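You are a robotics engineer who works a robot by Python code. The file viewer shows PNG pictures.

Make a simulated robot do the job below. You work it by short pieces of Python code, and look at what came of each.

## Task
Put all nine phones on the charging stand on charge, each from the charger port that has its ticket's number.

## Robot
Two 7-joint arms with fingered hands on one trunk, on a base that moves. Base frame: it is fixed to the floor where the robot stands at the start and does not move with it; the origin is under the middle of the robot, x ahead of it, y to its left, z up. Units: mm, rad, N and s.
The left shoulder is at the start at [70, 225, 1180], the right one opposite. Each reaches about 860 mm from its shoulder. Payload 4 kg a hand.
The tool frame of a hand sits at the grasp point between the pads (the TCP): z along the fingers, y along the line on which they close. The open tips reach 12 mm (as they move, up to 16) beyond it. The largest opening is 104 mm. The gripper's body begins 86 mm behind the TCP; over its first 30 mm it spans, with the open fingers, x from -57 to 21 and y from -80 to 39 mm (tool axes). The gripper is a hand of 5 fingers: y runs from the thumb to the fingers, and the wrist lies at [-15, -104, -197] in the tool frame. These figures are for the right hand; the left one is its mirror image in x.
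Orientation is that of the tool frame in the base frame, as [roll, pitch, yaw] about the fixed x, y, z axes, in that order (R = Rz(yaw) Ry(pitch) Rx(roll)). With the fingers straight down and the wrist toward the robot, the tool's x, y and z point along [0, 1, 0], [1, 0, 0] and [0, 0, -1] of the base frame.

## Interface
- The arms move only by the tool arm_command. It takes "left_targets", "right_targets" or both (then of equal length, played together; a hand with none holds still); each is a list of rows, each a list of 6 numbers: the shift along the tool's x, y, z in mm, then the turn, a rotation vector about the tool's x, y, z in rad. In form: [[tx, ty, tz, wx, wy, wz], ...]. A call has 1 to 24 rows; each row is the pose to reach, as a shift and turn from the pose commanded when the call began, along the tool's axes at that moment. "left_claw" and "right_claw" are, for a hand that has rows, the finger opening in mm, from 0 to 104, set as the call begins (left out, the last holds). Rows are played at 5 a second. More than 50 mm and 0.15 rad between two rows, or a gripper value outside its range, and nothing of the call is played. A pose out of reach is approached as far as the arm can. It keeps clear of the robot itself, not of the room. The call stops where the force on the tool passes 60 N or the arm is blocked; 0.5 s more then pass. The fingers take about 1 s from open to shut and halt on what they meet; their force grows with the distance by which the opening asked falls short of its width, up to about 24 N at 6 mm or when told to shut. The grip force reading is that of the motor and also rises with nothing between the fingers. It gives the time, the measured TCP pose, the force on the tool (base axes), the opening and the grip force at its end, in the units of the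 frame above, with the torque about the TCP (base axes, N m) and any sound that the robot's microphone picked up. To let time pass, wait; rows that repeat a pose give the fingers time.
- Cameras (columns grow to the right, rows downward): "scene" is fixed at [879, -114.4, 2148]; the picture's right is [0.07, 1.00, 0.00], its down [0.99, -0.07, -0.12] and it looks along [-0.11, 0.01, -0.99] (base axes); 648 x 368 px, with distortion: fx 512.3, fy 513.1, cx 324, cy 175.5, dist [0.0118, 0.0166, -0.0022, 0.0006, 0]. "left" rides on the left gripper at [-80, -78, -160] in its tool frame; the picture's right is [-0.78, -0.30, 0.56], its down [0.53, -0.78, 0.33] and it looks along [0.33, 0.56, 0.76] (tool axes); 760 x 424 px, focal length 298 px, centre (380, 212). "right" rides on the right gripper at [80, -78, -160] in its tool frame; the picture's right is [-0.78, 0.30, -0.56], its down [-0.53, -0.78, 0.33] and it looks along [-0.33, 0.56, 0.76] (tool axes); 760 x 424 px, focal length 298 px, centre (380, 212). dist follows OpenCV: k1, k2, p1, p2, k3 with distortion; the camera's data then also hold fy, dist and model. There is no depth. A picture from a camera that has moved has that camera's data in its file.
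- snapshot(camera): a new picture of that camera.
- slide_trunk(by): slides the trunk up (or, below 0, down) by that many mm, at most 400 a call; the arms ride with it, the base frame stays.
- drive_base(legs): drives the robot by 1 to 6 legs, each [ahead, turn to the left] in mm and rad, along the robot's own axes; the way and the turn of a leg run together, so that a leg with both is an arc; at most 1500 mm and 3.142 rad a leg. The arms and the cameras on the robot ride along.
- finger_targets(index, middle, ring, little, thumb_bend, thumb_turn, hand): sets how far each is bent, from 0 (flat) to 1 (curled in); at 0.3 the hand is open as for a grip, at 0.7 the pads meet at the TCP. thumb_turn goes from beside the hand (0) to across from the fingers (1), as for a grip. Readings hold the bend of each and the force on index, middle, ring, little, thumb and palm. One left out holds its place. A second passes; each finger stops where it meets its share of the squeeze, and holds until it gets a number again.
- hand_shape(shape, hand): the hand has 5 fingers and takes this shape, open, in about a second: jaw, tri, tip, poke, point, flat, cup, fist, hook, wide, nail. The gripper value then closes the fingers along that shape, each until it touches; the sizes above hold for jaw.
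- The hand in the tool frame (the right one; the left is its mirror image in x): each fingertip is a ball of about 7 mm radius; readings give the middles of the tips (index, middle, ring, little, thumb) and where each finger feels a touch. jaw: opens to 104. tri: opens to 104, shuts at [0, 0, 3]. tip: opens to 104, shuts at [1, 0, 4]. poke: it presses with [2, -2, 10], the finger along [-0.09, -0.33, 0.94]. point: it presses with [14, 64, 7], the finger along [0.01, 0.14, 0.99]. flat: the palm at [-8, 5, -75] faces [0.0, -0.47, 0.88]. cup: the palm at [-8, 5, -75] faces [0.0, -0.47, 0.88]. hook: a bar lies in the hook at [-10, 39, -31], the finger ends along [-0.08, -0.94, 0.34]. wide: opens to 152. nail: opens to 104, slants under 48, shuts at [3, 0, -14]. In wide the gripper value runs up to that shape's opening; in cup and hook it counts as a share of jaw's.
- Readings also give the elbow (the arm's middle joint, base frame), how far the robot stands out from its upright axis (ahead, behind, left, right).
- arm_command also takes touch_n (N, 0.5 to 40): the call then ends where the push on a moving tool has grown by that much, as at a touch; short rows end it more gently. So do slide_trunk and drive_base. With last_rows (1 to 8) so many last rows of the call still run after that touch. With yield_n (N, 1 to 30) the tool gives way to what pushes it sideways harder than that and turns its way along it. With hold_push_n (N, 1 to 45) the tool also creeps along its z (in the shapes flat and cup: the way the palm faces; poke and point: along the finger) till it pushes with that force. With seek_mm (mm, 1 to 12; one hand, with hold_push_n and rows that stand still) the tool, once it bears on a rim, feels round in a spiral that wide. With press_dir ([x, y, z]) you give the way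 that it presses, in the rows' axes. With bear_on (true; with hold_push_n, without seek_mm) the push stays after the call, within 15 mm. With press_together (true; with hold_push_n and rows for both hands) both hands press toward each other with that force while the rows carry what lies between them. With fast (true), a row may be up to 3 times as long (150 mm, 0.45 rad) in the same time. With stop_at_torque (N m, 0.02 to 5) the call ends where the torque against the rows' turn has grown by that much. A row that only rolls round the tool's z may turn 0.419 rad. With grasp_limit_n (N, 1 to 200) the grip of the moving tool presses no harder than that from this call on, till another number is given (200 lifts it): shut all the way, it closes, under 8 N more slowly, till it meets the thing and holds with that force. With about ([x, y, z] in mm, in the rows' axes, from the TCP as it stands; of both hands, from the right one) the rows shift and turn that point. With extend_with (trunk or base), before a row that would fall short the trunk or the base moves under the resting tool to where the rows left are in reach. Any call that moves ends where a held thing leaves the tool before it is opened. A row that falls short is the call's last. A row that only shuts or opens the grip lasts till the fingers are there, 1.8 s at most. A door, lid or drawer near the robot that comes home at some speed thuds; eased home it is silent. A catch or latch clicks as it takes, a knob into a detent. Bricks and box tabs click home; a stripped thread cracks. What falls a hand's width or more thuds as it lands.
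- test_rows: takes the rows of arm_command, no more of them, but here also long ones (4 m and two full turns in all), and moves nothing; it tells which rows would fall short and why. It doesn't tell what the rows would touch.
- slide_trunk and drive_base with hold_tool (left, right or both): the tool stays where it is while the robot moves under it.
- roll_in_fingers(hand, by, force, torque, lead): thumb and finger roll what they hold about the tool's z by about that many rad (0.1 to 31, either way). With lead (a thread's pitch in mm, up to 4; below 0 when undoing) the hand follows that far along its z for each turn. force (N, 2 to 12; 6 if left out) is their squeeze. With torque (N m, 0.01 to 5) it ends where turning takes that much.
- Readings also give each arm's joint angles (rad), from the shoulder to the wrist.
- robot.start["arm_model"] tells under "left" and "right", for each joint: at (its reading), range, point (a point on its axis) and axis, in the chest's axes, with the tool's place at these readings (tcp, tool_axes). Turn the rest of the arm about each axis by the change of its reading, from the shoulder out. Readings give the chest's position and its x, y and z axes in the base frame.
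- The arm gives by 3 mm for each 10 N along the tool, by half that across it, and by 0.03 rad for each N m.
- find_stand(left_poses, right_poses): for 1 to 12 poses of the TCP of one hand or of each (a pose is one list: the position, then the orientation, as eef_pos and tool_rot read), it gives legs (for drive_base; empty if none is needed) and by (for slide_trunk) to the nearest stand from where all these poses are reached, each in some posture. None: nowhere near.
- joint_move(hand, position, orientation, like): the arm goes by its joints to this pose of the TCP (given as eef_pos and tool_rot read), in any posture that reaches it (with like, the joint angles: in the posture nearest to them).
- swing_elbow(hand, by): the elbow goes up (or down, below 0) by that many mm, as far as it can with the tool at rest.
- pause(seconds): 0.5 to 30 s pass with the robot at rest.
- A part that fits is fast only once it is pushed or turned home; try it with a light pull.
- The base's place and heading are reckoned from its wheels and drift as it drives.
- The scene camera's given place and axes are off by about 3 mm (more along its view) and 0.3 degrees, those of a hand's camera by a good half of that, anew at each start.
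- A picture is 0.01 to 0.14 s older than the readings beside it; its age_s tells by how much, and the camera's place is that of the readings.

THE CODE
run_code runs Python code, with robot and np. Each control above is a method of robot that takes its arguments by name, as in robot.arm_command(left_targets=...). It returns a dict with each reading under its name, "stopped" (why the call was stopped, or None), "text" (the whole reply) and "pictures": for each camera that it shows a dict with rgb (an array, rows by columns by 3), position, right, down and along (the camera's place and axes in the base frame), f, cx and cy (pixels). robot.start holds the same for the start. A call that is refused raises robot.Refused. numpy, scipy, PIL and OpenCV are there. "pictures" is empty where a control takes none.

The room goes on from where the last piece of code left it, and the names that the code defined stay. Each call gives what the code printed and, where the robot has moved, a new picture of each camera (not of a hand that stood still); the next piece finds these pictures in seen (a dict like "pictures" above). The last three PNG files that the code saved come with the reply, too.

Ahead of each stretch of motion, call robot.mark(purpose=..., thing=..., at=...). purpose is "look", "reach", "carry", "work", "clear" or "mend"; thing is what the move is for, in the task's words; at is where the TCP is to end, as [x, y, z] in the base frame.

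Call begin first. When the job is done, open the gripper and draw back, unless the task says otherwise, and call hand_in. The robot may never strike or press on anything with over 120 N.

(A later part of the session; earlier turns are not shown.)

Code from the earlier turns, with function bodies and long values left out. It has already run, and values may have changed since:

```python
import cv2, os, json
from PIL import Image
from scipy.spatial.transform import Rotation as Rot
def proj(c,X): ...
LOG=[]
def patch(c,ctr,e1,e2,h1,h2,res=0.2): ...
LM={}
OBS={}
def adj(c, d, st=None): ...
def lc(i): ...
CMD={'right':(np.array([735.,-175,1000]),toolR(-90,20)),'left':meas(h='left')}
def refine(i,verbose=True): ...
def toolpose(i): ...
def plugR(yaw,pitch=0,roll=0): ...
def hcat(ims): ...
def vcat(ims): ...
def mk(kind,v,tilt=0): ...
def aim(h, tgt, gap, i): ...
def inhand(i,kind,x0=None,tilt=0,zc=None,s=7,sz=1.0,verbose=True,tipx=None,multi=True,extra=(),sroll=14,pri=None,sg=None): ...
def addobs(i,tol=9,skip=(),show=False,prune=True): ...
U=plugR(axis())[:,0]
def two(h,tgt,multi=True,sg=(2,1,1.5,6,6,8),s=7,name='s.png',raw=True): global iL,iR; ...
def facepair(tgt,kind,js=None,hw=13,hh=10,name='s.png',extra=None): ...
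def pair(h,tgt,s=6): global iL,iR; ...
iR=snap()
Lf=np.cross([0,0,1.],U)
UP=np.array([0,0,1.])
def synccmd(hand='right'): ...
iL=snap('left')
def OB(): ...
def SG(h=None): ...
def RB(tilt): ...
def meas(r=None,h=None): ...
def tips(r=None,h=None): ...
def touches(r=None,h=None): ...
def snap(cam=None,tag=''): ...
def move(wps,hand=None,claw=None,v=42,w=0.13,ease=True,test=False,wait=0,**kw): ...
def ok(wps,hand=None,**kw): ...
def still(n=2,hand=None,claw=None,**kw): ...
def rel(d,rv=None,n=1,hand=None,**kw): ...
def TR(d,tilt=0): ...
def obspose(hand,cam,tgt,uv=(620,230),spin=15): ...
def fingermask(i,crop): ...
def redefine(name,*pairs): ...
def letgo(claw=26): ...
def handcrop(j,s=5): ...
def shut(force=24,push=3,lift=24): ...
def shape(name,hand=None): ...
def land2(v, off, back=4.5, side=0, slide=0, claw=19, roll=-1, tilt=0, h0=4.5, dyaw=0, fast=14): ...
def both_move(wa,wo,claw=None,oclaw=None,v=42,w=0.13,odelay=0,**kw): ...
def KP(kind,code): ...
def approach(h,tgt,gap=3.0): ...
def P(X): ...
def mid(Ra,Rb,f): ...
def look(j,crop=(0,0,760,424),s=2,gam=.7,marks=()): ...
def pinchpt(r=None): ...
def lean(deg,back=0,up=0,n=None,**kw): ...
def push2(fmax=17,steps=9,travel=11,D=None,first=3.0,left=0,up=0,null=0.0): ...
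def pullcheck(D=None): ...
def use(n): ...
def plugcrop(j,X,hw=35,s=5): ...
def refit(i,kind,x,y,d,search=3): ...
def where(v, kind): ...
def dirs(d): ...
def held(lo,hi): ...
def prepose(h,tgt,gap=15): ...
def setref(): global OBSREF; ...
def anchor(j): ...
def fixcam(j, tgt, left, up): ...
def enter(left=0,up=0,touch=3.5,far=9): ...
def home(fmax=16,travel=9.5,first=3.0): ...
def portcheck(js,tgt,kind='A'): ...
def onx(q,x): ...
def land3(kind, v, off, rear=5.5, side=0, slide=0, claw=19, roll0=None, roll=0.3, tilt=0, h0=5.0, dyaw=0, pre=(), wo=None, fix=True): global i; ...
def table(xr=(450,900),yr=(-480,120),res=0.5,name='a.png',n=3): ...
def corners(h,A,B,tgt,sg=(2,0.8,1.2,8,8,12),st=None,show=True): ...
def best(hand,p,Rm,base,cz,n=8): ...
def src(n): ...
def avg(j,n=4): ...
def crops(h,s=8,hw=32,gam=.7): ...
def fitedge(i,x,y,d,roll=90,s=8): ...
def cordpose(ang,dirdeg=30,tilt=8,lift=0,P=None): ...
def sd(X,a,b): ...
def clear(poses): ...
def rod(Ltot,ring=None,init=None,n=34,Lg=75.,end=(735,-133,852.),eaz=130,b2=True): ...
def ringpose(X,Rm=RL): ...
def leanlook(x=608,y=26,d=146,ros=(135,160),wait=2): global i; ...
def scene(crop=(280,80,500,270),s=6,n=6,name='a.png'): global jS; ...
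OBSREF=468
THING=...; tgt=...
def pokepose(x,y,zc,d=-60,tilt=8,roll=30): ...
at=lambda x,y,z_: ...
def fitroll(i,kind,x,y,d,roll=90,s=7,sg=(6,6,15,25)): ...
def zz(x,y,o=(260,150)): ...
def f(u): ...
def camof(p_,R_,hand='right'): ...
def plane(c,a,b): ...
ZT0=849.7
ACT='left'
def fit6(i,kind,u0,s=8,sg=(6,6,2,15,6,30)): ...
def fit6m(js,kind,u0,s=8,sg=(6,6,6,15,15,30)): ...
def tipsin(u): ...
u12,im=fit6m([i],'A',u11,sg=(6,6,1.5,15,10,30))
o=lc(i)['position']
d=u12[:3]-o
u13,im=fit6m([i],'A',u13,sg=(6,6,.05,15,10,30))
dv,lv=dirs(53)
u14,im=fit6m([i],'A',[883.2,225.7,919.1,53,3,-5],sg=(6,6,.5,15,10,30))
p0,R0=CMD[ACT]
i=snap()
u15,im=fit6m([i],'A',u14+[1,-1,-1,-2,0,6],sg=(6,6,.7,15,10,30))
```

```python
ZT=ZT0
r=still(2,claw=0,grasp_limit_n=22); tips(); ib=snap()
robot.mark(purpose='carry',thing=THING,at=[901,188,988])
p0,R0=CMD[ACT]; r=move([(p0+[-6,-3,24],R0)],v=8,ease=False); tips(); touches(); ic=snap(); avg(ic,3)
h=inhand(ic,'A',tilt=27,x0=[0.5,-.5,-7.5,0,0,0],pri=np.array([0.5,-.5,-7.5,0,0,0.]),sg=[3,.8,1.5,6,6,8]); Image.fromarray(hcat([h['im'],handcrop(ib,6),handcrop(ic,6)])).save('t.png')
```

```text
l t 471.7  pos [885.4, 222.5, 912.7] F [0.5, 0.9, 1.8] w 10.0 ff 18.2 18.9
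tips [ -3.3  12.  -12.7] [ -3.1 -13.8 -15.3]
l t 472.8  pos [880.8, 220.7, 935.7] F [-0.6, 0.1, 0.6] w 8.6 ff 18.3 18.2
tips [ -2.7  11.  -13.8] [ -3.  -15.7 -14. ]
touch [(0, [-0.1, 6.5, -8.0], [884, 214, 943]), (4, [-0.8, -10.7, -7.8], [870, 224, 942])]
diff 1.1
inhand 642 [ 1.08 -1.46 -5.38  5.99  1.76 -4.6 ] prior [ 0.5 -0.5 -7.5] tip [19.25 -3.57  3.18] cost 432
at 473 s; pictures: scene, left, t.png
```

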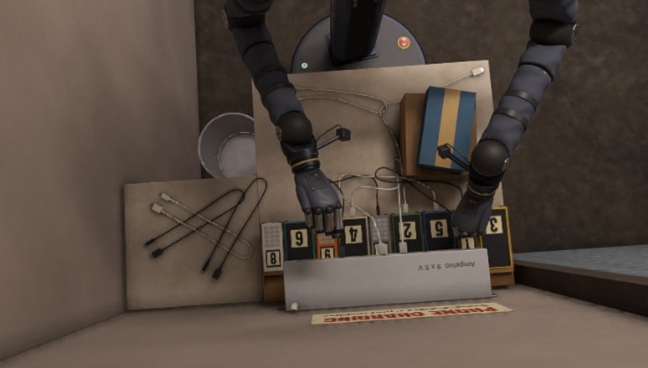

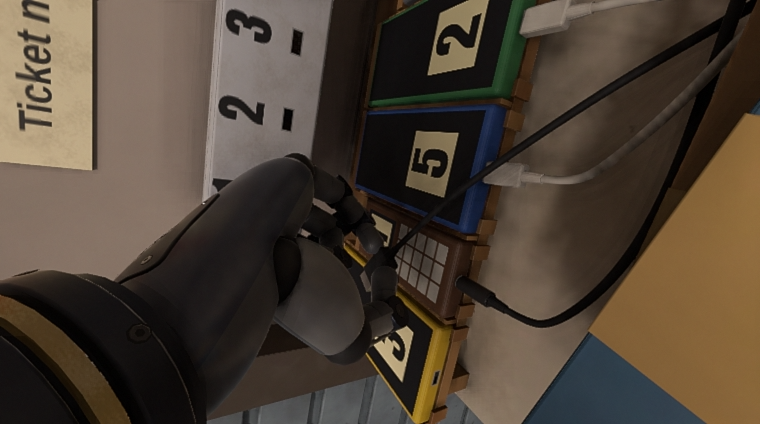

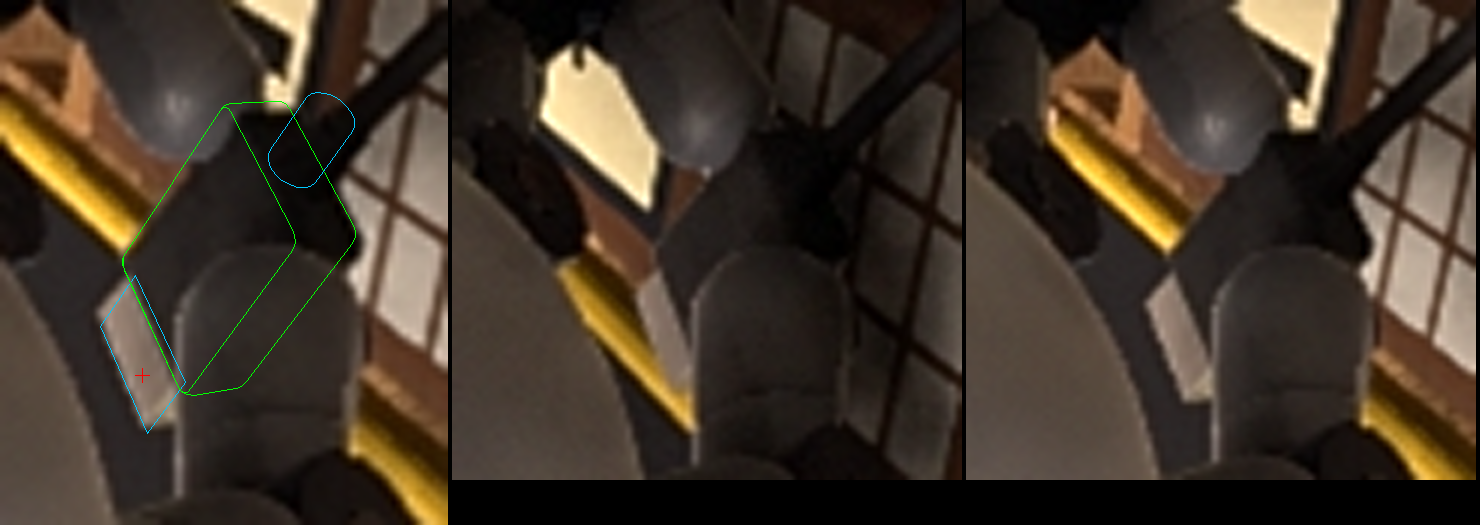

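```python
h=mk('A',np.array([1.0,-2.2,-6.0,0,1,-3.]),27)
pp,Rp_=prepose(h,tgt,15); print(pp)
W=[(np.array([880,203,972.]),TR(25,27)),(pp-6*U,Rp_),(pp,Rp_)]
if ok(W):
    r=move(W,v=14,w=0.1,touch_n=3.0); tips(); touches()
    if not r['stopped'] and held(7,13):
        po,Ro=obspose('right',(705,122,1100),LM['p1']+[-16,0,0])
        robot.mark(purpose='look',thing='port 1',at=po.round(0).tolist())
        r=move([(po,Ro)],hand='right',v=40); setref(); h=two(h,tgt)
```

```text
[901.33 186.11 988.58]
l t 476.3  pos [900.8, 184.7, 987.5] F [0.1, 0.1, 0.1] w 7.9 ff 19.2 19.2
tips [ -2.7  11.  -13.8] [ -2.3 -13.8 -14.2]
touch [(0, [0.7, 5.7, -8.2], [898, 179, 995]), (4, [-0.2, -11.0, -8.4], [897, 196, 995])]
r t 478.3  pos [895.4, 75.5, 1091.5] F [0.3, -0.3, -0.6] w 18.5 ff 0.0 0.0
pic 645 ['p1', 'p3'] shift [-5.   2.1  1.8] rot [ 1.  -0.1 -0.4] rms 0.63
fit2 [-0.81 -3.35 -7.27 -0.31 12.35 -4.25] tip [18.73 -3.24 -2.16] cost 657
tip vs socket (in,left,up) [-17.1   1.4   3.2] roll,pitch-up,yaw [-2.8 11.7 -0.8]
['p6', 't9', 't7', 't2', 't1', 's3'] 2
at 479 s; pictures: scene, right, left, s.png
```

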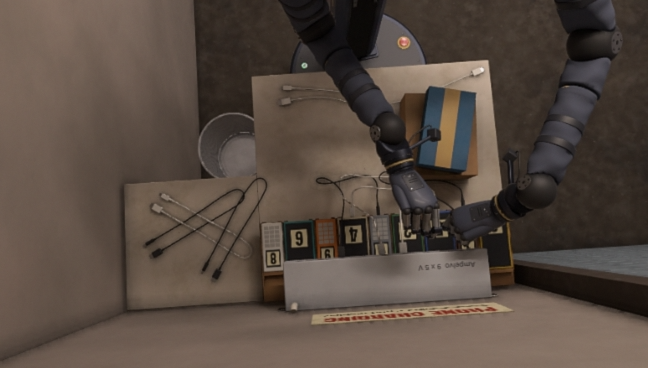

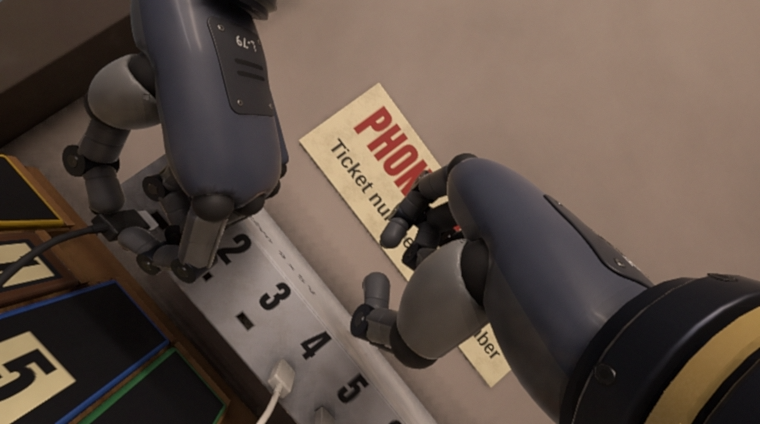

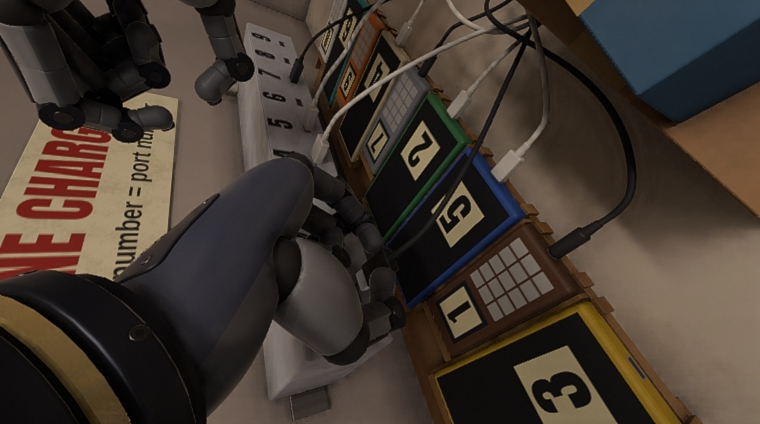

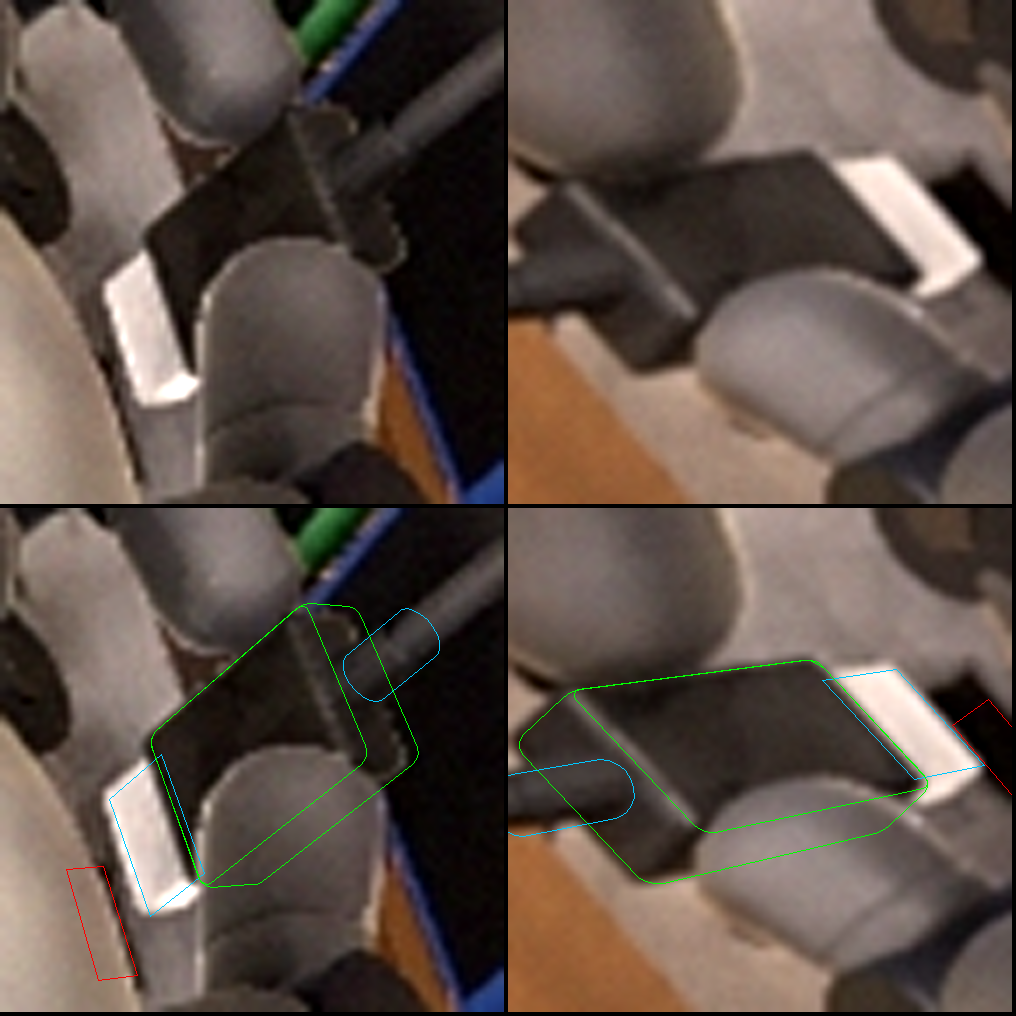

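```python
h=corners(h,{'FR':(143,238),'RR':(290,112),'RRb':(355,110,1.5),'RLb':(403,260,1.5),'TR':(103,290),'TL':(143,403),'S':(385,145,1.5)},
 {'RL':(570,183),'RR':(697,315),'FL':(812,152),'FR':(920,275),'TL':(890,155),'TR':(981,257),'RLb':(517,235,1.5),'RRb':(637,372,1.5)},tgt)
facepair(tgt,'A'); print([ (k[1],(OBS[k]-proj(lc(iL),LM[k[1]])).round(1)) for k in OBS if k[0]==iL])
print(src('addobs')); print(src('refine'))
```

```text
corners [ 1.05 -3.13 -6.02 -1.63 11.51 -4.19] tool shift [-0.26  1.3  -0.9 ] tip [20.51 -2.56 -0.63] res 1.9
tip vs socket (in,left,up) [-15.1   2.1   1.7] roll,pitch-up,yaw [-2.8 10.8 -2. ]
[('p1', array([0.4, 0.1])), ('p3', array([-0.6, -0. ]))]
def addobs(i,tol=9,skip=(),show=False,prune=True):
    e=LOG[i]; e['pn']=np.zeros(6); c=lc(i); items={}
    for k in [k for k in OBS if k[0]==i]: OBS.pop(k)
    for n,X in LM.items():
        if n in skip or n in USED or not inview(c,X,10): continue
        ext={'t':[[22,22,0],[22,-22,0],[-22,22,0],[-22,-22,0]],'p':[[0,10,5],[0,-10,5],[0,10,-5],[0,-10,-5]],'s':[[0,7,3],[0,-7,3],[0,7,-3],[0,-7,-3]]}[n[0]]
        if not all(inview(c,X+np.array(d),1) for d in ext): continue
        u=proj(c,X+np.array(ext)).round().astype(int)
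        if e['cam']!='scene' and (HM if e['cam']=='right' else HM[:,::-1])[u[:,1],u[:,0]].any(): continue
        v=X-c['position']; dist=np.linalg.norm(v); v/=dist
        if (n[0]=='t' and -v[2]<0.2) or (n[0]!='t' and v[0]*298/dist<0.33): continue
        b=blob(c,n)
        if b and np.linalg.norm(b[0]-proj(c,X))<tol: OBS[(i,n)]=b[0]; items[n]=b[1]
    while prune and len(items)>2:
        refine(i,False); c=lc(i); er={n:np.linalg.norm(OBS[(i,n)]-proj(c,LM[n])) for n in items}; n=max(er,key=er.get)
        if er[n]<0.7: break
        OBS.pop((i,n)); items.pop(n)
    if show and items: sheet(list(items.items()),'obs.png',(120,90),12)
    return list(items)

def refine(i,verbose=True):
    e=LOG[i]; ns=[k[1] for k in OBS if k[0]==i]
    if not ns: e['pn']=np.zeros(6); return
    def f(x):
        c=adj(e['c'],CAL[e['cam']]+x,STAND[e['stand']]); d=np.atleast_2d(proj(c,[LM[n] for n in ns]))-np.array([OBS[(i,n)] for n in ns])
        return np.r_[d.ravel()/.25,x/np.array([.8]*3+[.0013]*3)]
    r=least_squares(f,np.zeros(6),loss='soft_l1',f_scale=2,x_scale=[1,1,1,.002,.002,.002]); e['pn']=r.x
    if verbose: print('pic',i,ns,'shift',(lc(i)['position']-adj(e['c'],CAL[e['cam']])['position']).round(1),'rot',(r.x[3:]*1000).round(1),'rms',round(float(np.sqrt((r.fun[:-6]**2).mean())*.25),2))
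at 479 s; pictures: o.png, s.png
```

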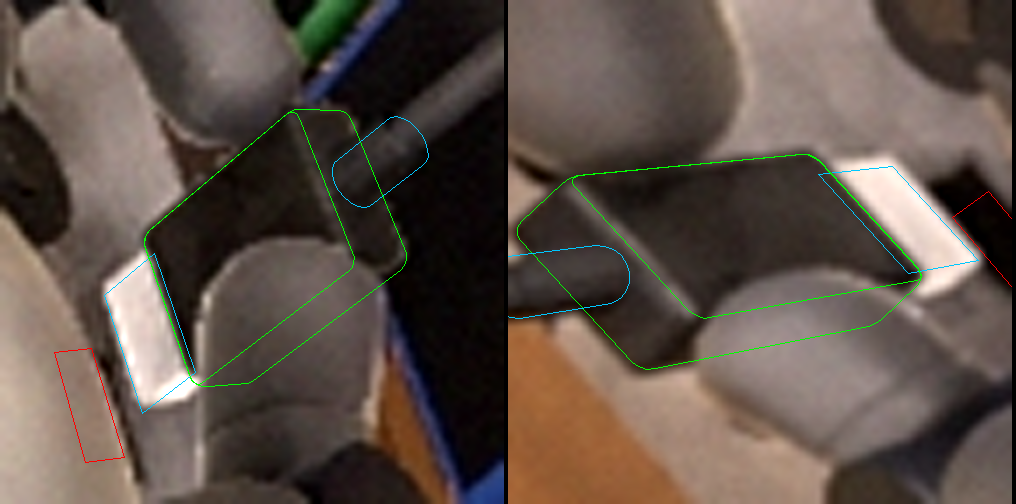

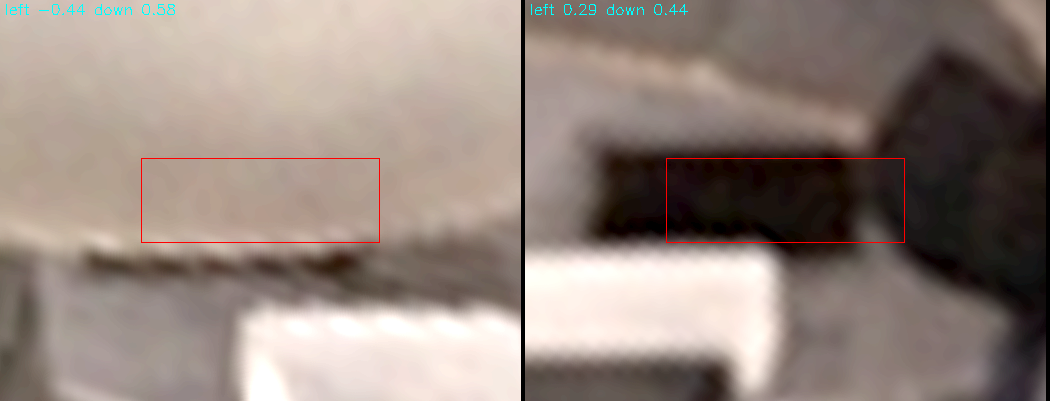

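```python
uL=proj(lc(iL),tgt+3.0*Lf+0.15*UP); uR=proj(lc(iR),tgt+1.9*Lf-1.3*UP)
LOG[iL]['c']=dict(LOG[iL]['c']); 
for j_ in (OBSREF,):
    OBS[(j_,'p1')]=uL.copy(); refine(j_)
e=LOG[iL]; ref=LOG[OBSREF]; c=adj(ref['c'],ref['pn']); c['rgb']=e['c']['rgb']; e['c']=c; OBS[(iL,'p1')]=uL.copy(); refine(iL)
refine(iR); print('port seen vs predicted in the left picture',(uR-proj(lc(iR),tgt)).round(1))
OBS[(iR,'p1')]=uR; refine(iR)
h=corners(h,{'FR':(143,238),'RR':(290,112),'RRb':(355,110,1.5),'RLb':(403,260,1.5),'TR':(103,290),'TL':(143,403),'S':(385,145,1.5)},
 {'RL':(570,183),'RR':(697,315),'FL':(812,152),'FR':(920,275),'TL':(890,155),'TR':(981,257),'RLb':(517,235,1.5),'RRb':(637,372,1.5)},tgt)
facepair(tgt,'A')
```

```text
pic 645 ['p1', 'p3'] shift [-0.1  1.4  0.1] rot [ 0.3 -0.5 -1. ] rms 0.33
pic 647 ['p1', 'p3'] shift [2.4 1.7 0.1] rot [ 0.6 -0.3 -1. ] rms 0.22
pic 646 ['p6', 't9', 't7', 't2', 't1', 's3'] shift [2.2 0.3 0.4] rot [-0.8 -1.1 -5. ] rms 0.2
port seen vs predicted in the left picture [0.6 0.9]
pic 646 ['p6', 't9', 't7', 't2', 't1', 's3', 'p1'] shift [ 1.8 -0.2  0.7] rot [-2.3 -0.7 -3.7] rms 0.27
corners [ 2.26 -2.02 -3.99 -1.44 11.05 -4.03] tool shift [ 0.62  0.26 -0.68] tip [21.68 -1.52  1.56] res 1.8
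tip vs socket (in,left,up) [-12.4  -0.2   0.8] roll,pitch-up,yaw [-2.5 10.4 -1.8]
at 479 s; pictures: o.png, s.png
```

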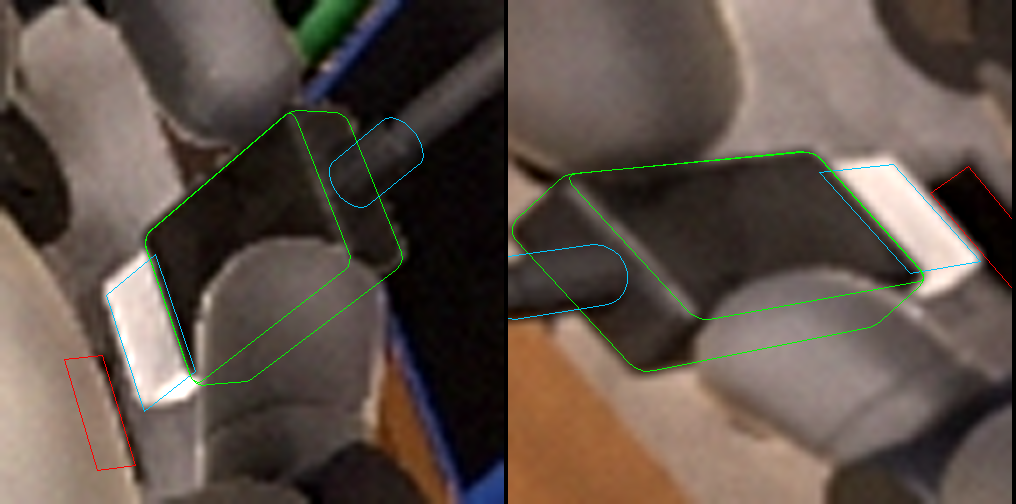

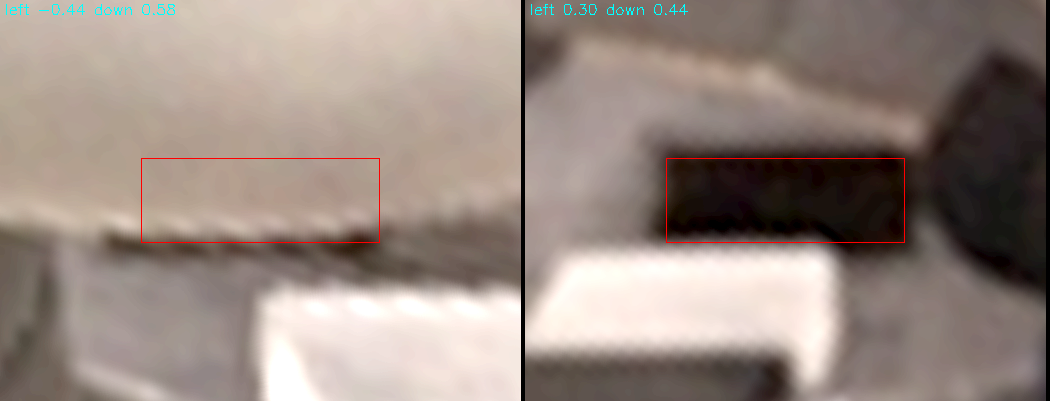

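```python
hq=dict(h); hq['R']=RB(28.5)@plugR(h['v'][3],0,h['v'][5]*.7)
robot.mark(purpose='work',thing=THING+' into port 1',at=[918,187,988])
p_,R_=aim(hq,tgt+[0,0.3,-0.9],2.6,iR); print(p_-CMD[ACT][0])
r=move([(p_-3*U,R_),(p_,R_)],v=7,w=0.07,touch_n=2.5); tips(); touches()
def anchor(j,skip=()):
    e,ref=LOG[j],LOG[OBSREF]
    if e['cam']==ref['cam'] and np.linalg.norm(e['c']['position']-ref['c']['position'])<6:
        c=adj(ref['c'],ref['pn']); c['rgb']=e['c']['rgb']; e['c']=c; addobs(j,tol=2.2,skip=[k for k in LM if np.linalg.norm(LM[k]-tgt)<1])
    else: print('no anchor'); addobs(j)
    refine(j,False)
pair(h,tgt)
```

```text
[10.18  0.1  -2.51]
l t 479.8  pos [912.2, 186.5, 986.6] F [-0.3, 0.0, -0.7] w 7.8 ff 19.1 19.5
tips [ -2.7  11.  -13.8] [ -2.3 -13.8 -14.2]
touch [(0, [1.2, 6.2, -7.2], [910, 180, 993]), (4, [0.6, -10.4, -6.9], [909, 197, 993])]
tool [912.77 187.33 985.5 ] cmd [911.51 186.22 986.07]
tip vs socket (in,left,up) [-2.3  0.8  0.2] roll,pitch-up,yaw [-1.3 12.7 -0.8]
at 480 s; pictures: scene, left, s.png
```

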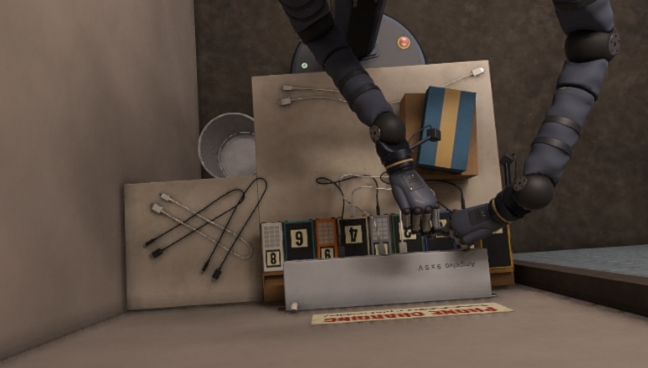

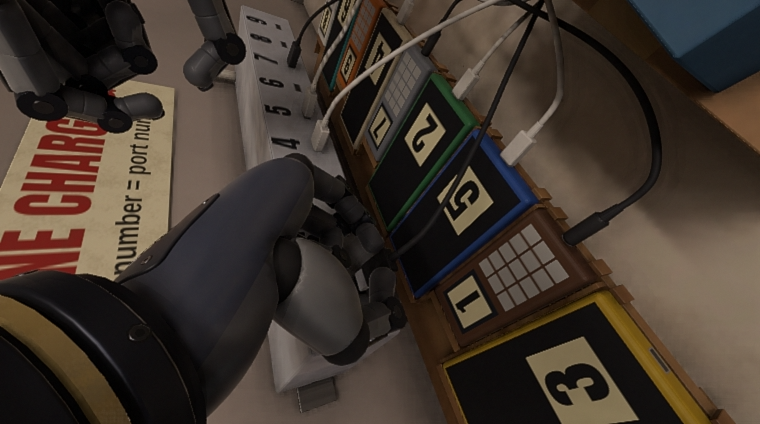

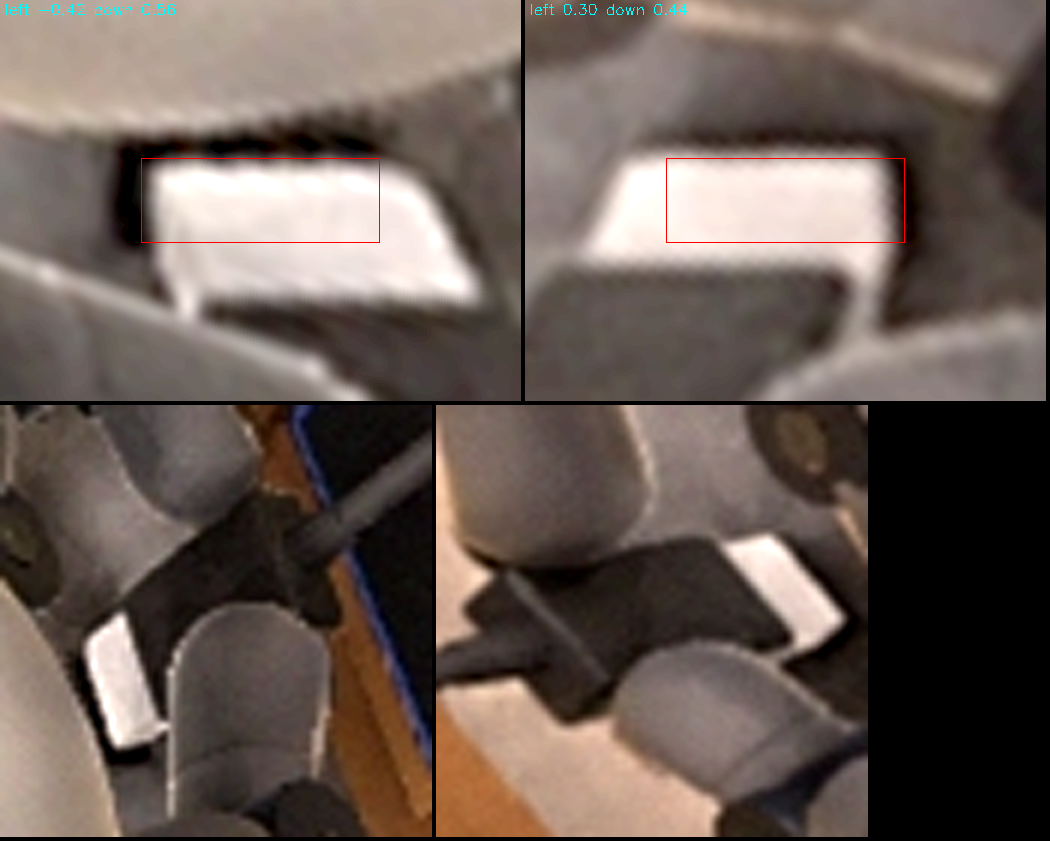

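```python
r=enter(-0.2,-1.5,touch=3.0,far=8.5); touches(); pair(h,tgt)
```

```text
l t 482.2 stopped in row 8 touch pos [916.3, 185.9, 983.5] F [-0.9, 0.2, -1.4] w 7.8 ff 18.6 19.7
tips [ -2.7  11.  -13.8] [ -2.2 -15.  -14.2]
in 4.1
touch [(0, [1.8, 6.6, -6.4], [915, 179, 990]), (4, [1.8, -9.7, -6.6], [915, 195, 991])]
tool [917.69 186.58 984.24] cmd [916.3  185.97 984.57]
tip vs socket (in,left,up) [ 2.7  0.  -1.1] roll,pitch-up,yaw [-1.3 12.7 -0.8]
at 482 s; pictures: scene, left, s.png
```

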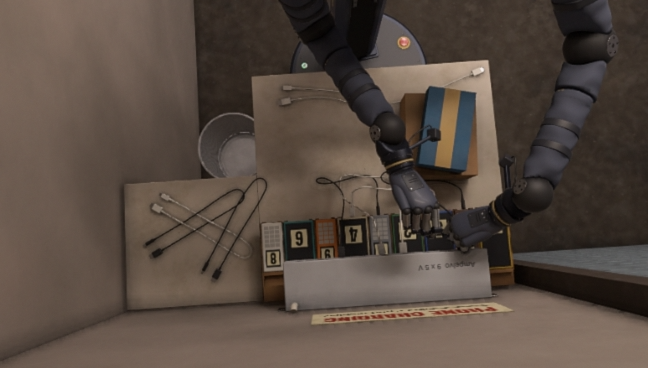

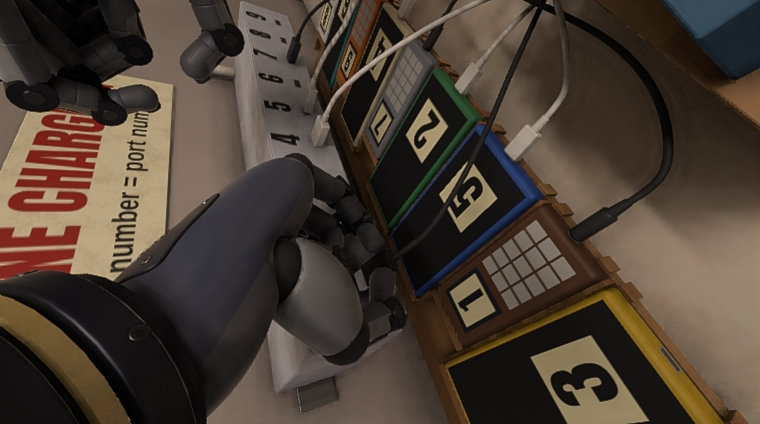

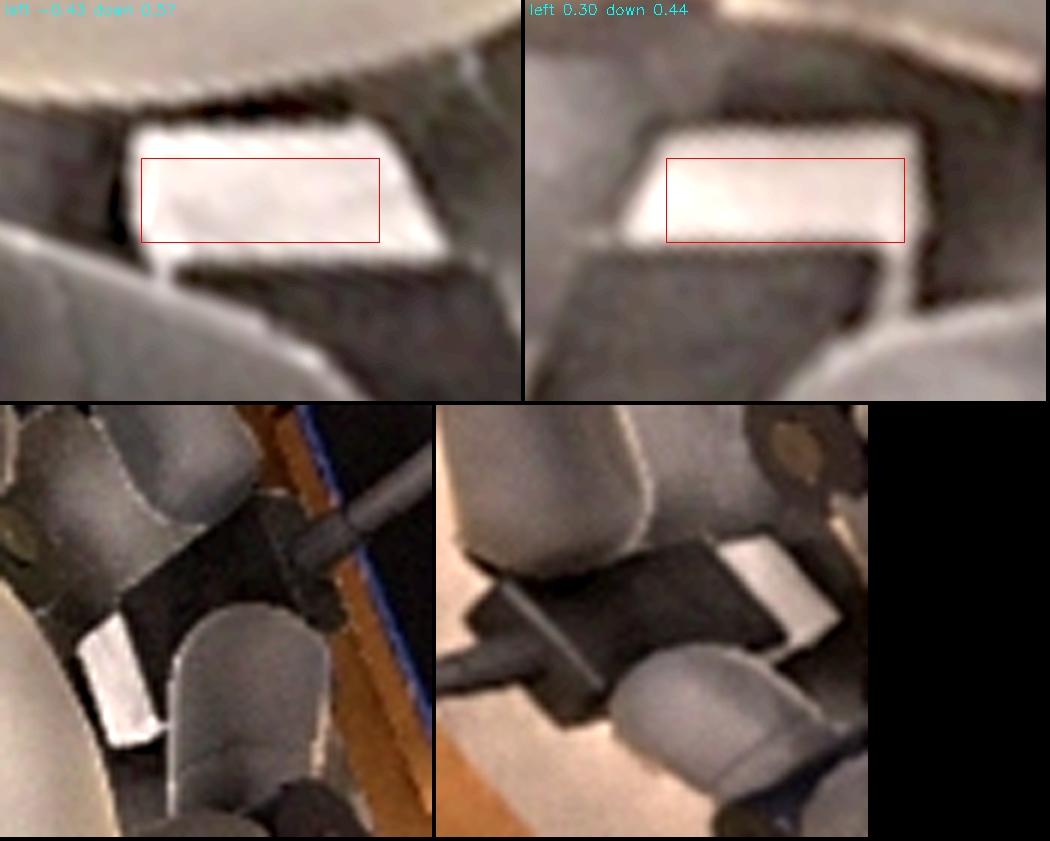

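```python
CMD[ACT]=(synccmd(ACT),meas(None,ACT)[1]); p0,R0=CMD[ACT]; x0=meas()[0]
r=move([(p0-1.2*U-0.3*UP,R0),(p0-1.0*U-2.0*UP,R0),(p0+0.3*U-2.0*UP,R0)],v=1.3,ease=False); tips(); pair(h,tgt)
```

```text
cmd-meas [0.8 0.1 0.7] my cmd-meas [0.  0.1 1.1]
l t 484.1  pos [916.4, 187.2, 982.3] F [-0.5, -0.2, 1.6] w 7.8 ff 19.7 20.2 [19.7, 0.0, 0.0, 4.1, 20.2, 0.1]
tips [ -2.7  11.  -13.8] [ -2.2 -15.  -14.2]
tool [918.17 186.68 982.63] cmd [917.41 186.   982.17]
tip vs socket (in,left,up) [ 3.1  0.1 -2.7] roll,pitch-up,yaw [-1.3 12.8 -0.8]
at 484 s; pictures: scene, s.png
```

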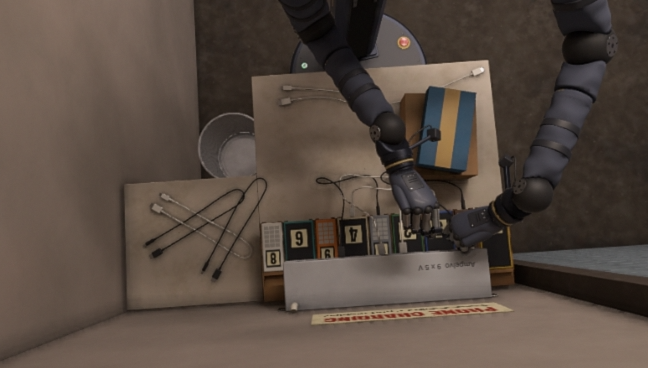

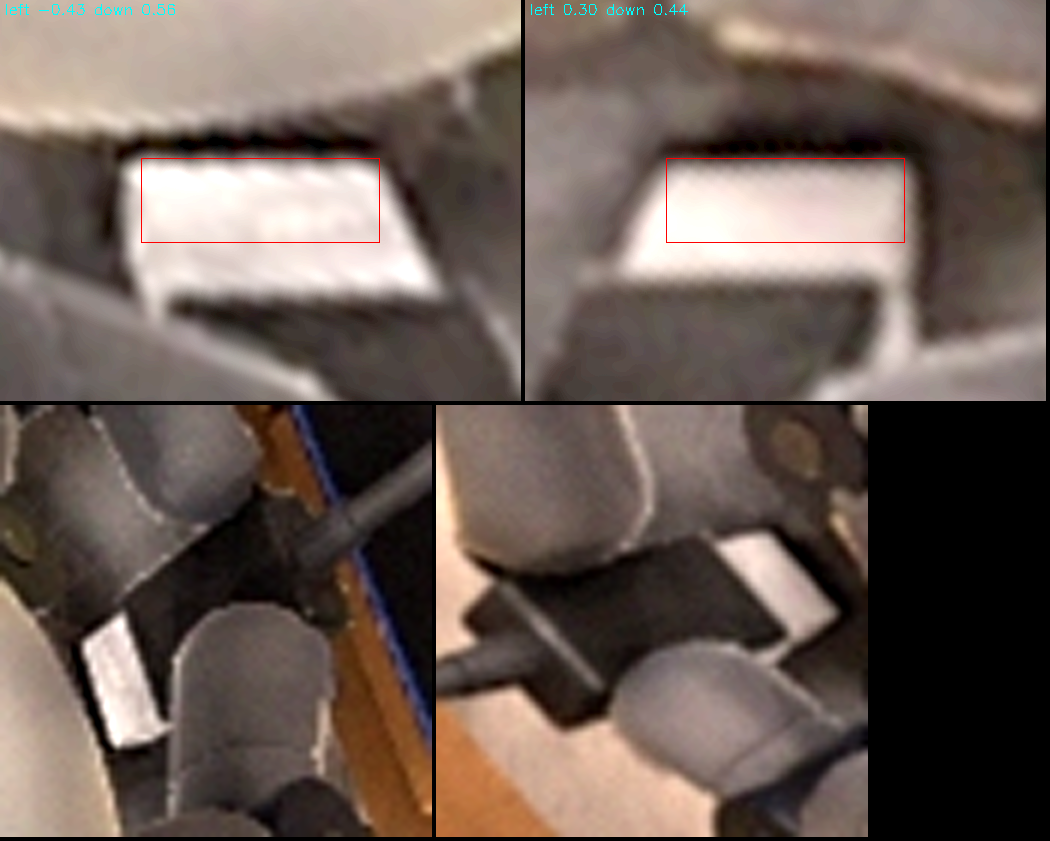

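```python
touches(); p0,R0=CMD[ACT]
r=move([(p0+1.1*U+0.3*UP,R0),(p0+2.4*U+0.9*UP,R0)],v=1.2,ease=False); tips(); touches(); pair(h,tgt)
```

```text
touch [(0, [0.8, 6.8, -6.1], [914, 180, 988]), (3, [35.6, 1.6, -46.0], [925, 183, 1040]), (4, [1.4, -10.1, -6.7], [914, 197, 989])]
l t 484.8  pos [916.6, 187.0, 982.4] F [-3.1, 0.3, 2.1] w 7.8 ff 20.1 20.3 [20.1, 0.1, 0.0, 3.9, 20.3, 0.1]
tips [ -2.7  11.  -13.8] [ -2.2 -15.  -14.2]
touch [(0, [1.3, 5.7, -7.6], [914, 181, 989]), (3, [36.5, 0.7, -45.9], [926, 184, 1040]), (4, [1.5, -9.9, -7.4], [914, 197, 990])]
tool [918.35 186.47 982.65] cmd [919.81 185.98 983.07]
tip vs socket (in,left,up) [ 3.3 -0.1 -2.6] roll,pitch-up,yaw [-1.3 12.8 -0.9]
at 485 s; pictures: scene, s.png
```

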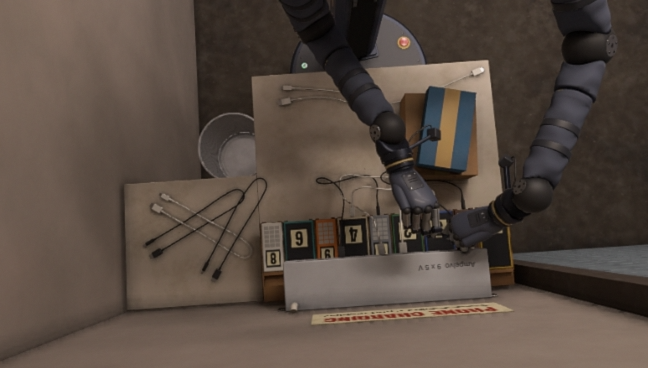

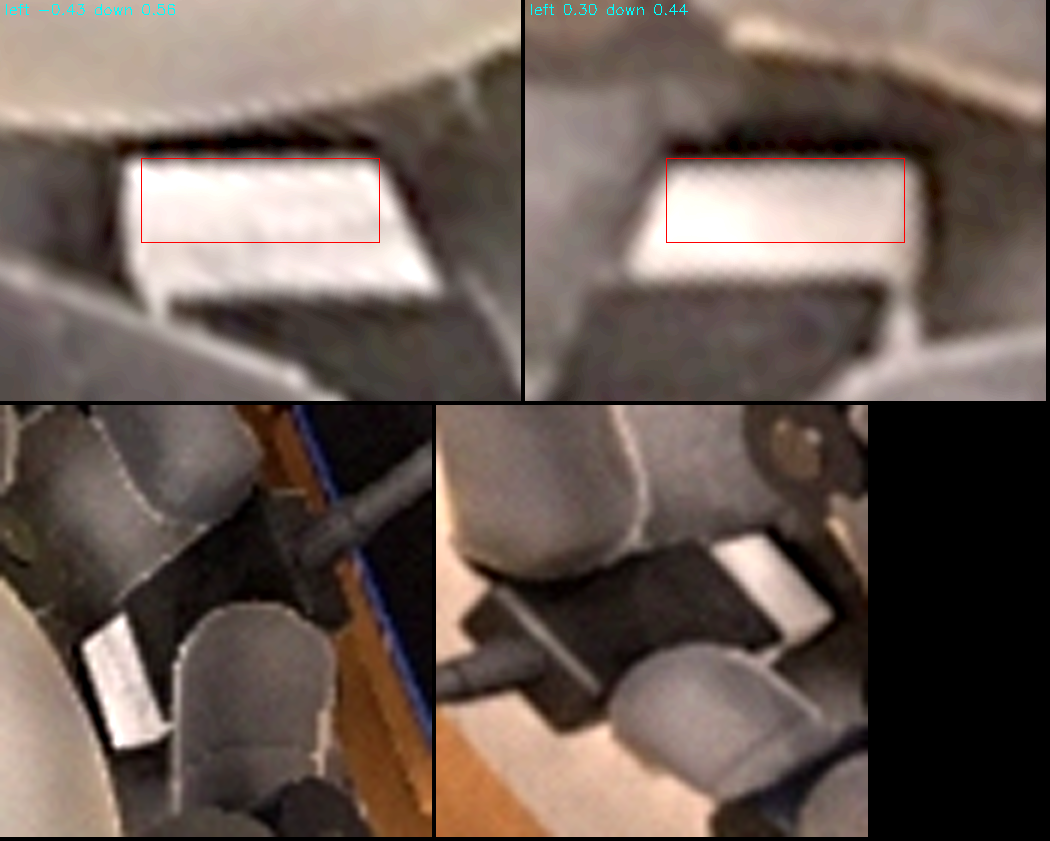

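```python
c=lc(OBSREF); im,X_=patch(c,np.array([934.5,150,980.]),[0,-1,0],[0,0,-1],90,30,0.15)
c2=lc(608); im2,X_=patch(c2,np.array([934.5,150,980.]),[0,-1,0],[0,0,-1],90,30,0.15)
o=[]
for a in (im,im2):
    a=(255*np.clip(a/np.percentile(a,98),0,1)**.75).astype(np.uint8).copy()
    for zz_ in (960,970,980): cv2.line(a,(0,int((1010-zz_)/.15)),(60,int((1010-zz_)/.15)),(255,0,0),1); cv2.putText(a,str(zz_),(62,int((1010-zz_)/.15)),0,.45,(255,0,0),1)
    o.append(a)
Image.fromarray(vcat(o)).save('o.png')
hh=two(h,tgt)
```

```text
fit2 [ 1.8  -1.56 -3.76  0.41 17.17 -3.81] tip [21.71 -1.69 -0.31] cost 401
tip vs socket (in,left,up) [ 2.4  0.  -1. ] roll,pitch-up,yaw [-1.1 19.   0.7]
['p6', 't9', 't7', 't2', 't1'] 1
at 485 s; pictures: o.png, s.png
```

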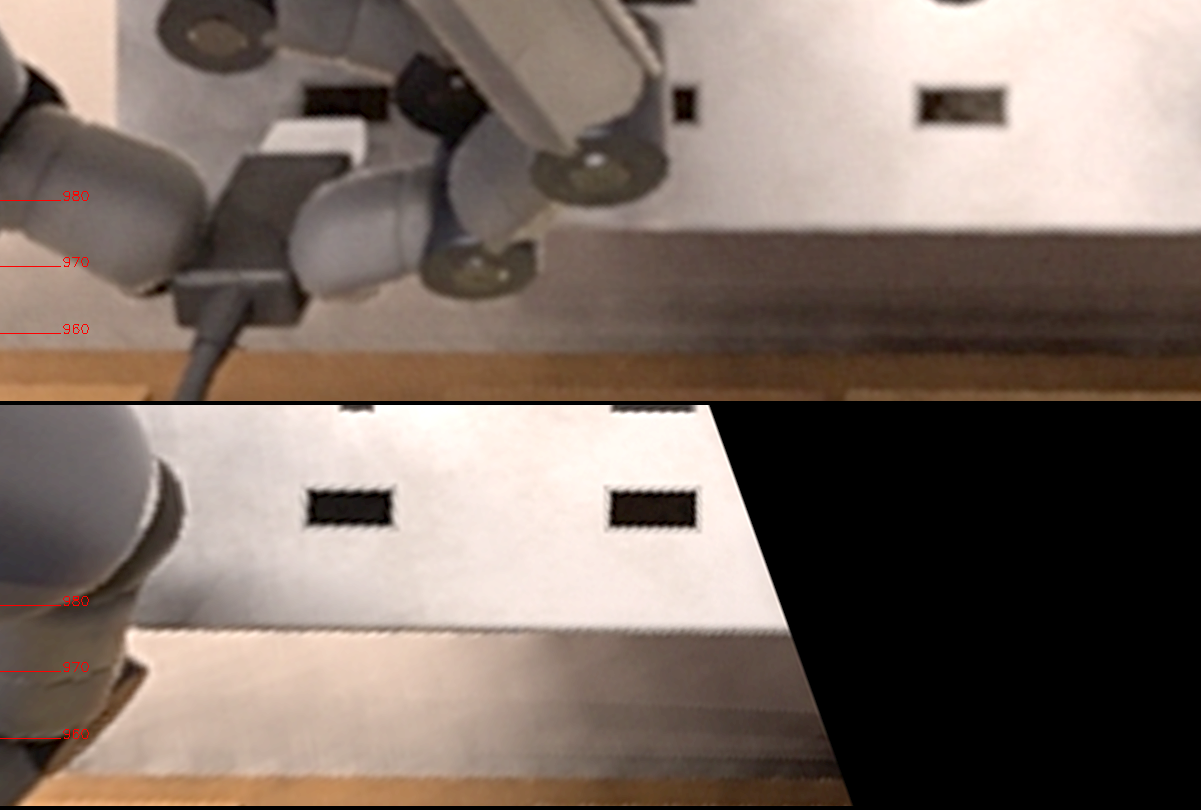

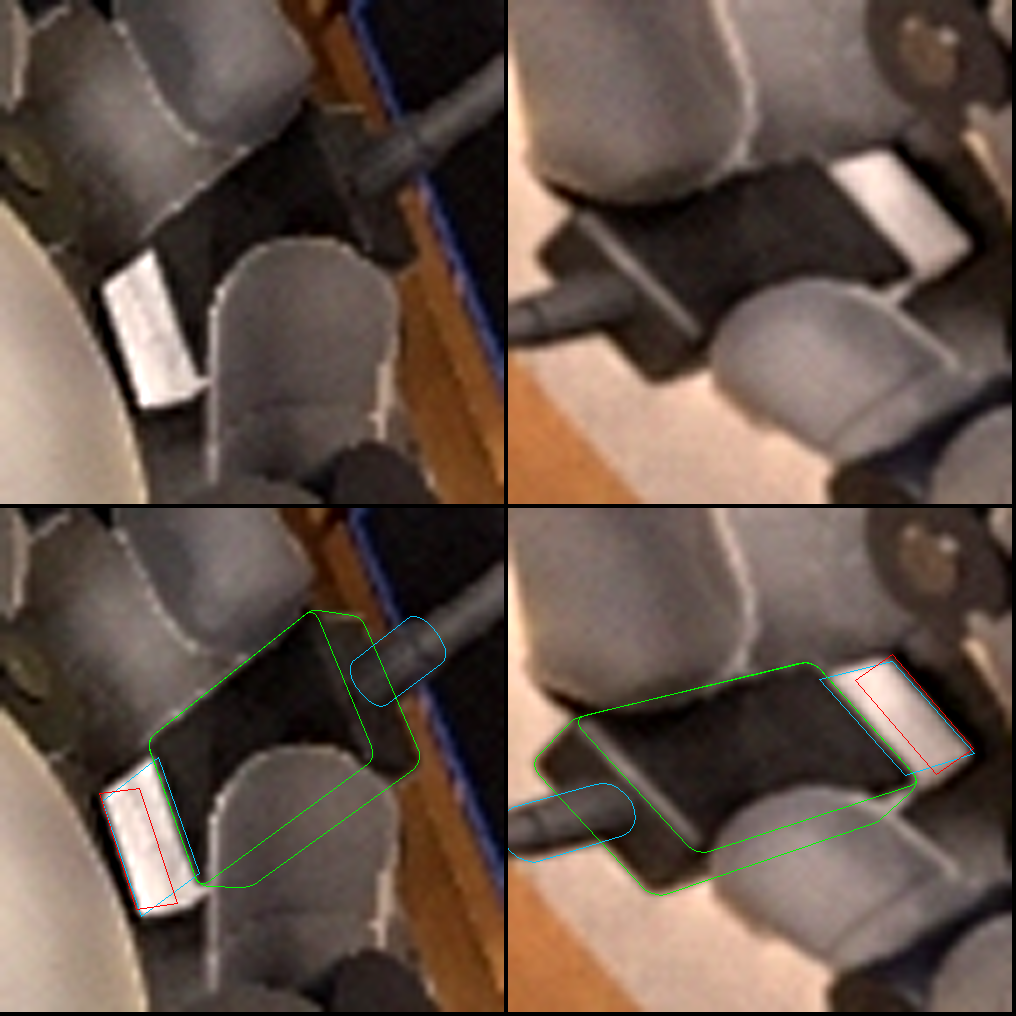

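```python
PV=np.array([1.4,-2,-7.5]); pv,Rv=toolpose(iR); pm,Rm_=meas(None,ACT); pc,Rc=CMD[ACT]
offv=np.array([0.9,0.6,-0.2])   # picture frame minus command, unloaded
Pv=pv+Rv@PV; print('pivot',Pv,'face',tgt)
def pivpose(dfw,z_,t):
    Rn=Rot.from_rotvec(-np.radians(t-28.5)*Rc[:,1]*SG()).as_matrix()@Rc
    X=Pv+dfw*U; X[2]=z_; return X-Rn@PV-offv,Rn
z0=Pv[2]; zb=z0-2.0-18.7+5.5   # pivot height at which a level tip top would be at the lower edge, +1.5 below
zc=z0+5.5-2.0-18.7-9.2
W=[pivpose(-5,z0+0.5,30),pivpose(-6,zc+6,38),pivpose(-3,zc-2.5,40),pivpose(4.9,zc-2.5,40)]
print(zc,[w[0].round(1) for w in W],np.degrees(np.arcsin(-SG()*W[-1][1][2,0])))
if ok(W):
    robot.mark(purpose='mend',thing='level the '+THING+' in the fingers',at=W[-1][0].round(0).tolist())
    r=move(W,v=6,w=0.06,touch_n=2.5); tips(); touches()
    j_=snap(); j2_=snap(OB()); addobs(j_); refine(j_,False); anchor(j2_)
    facepair(np.array([tgt[0],tgt[1],975.7]),'A',js=(j_,j2_),hw=16,hh=14)
```

```text
pivot [915.93 188.11 989.98] face [934.76 187.97 994.45]
965.5765740560233 [array([912.6, 185.9, 983.4]), array([912.6, 185.9, 964.9]), array([915.8, 185.9, 956.6]), array([923.7, 185.9, 956.6])] 40.24364353738304
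l t 487.8  pos [923.3, 186.4, 957.1] F [0.1, -0.6, -0.2] w 7.9 ff 19.5 20.0
tips [ -2.7  11.  -13.8] [ -2.2 -13.9 -13.9]
touch [(0, [0.7, 5.6, -7.2], [919, 180, 963]), (4, [0.8, -10.2, -6.7], [919, 196, 963])]
at 488 s; pictures: scene, left, s.png
```

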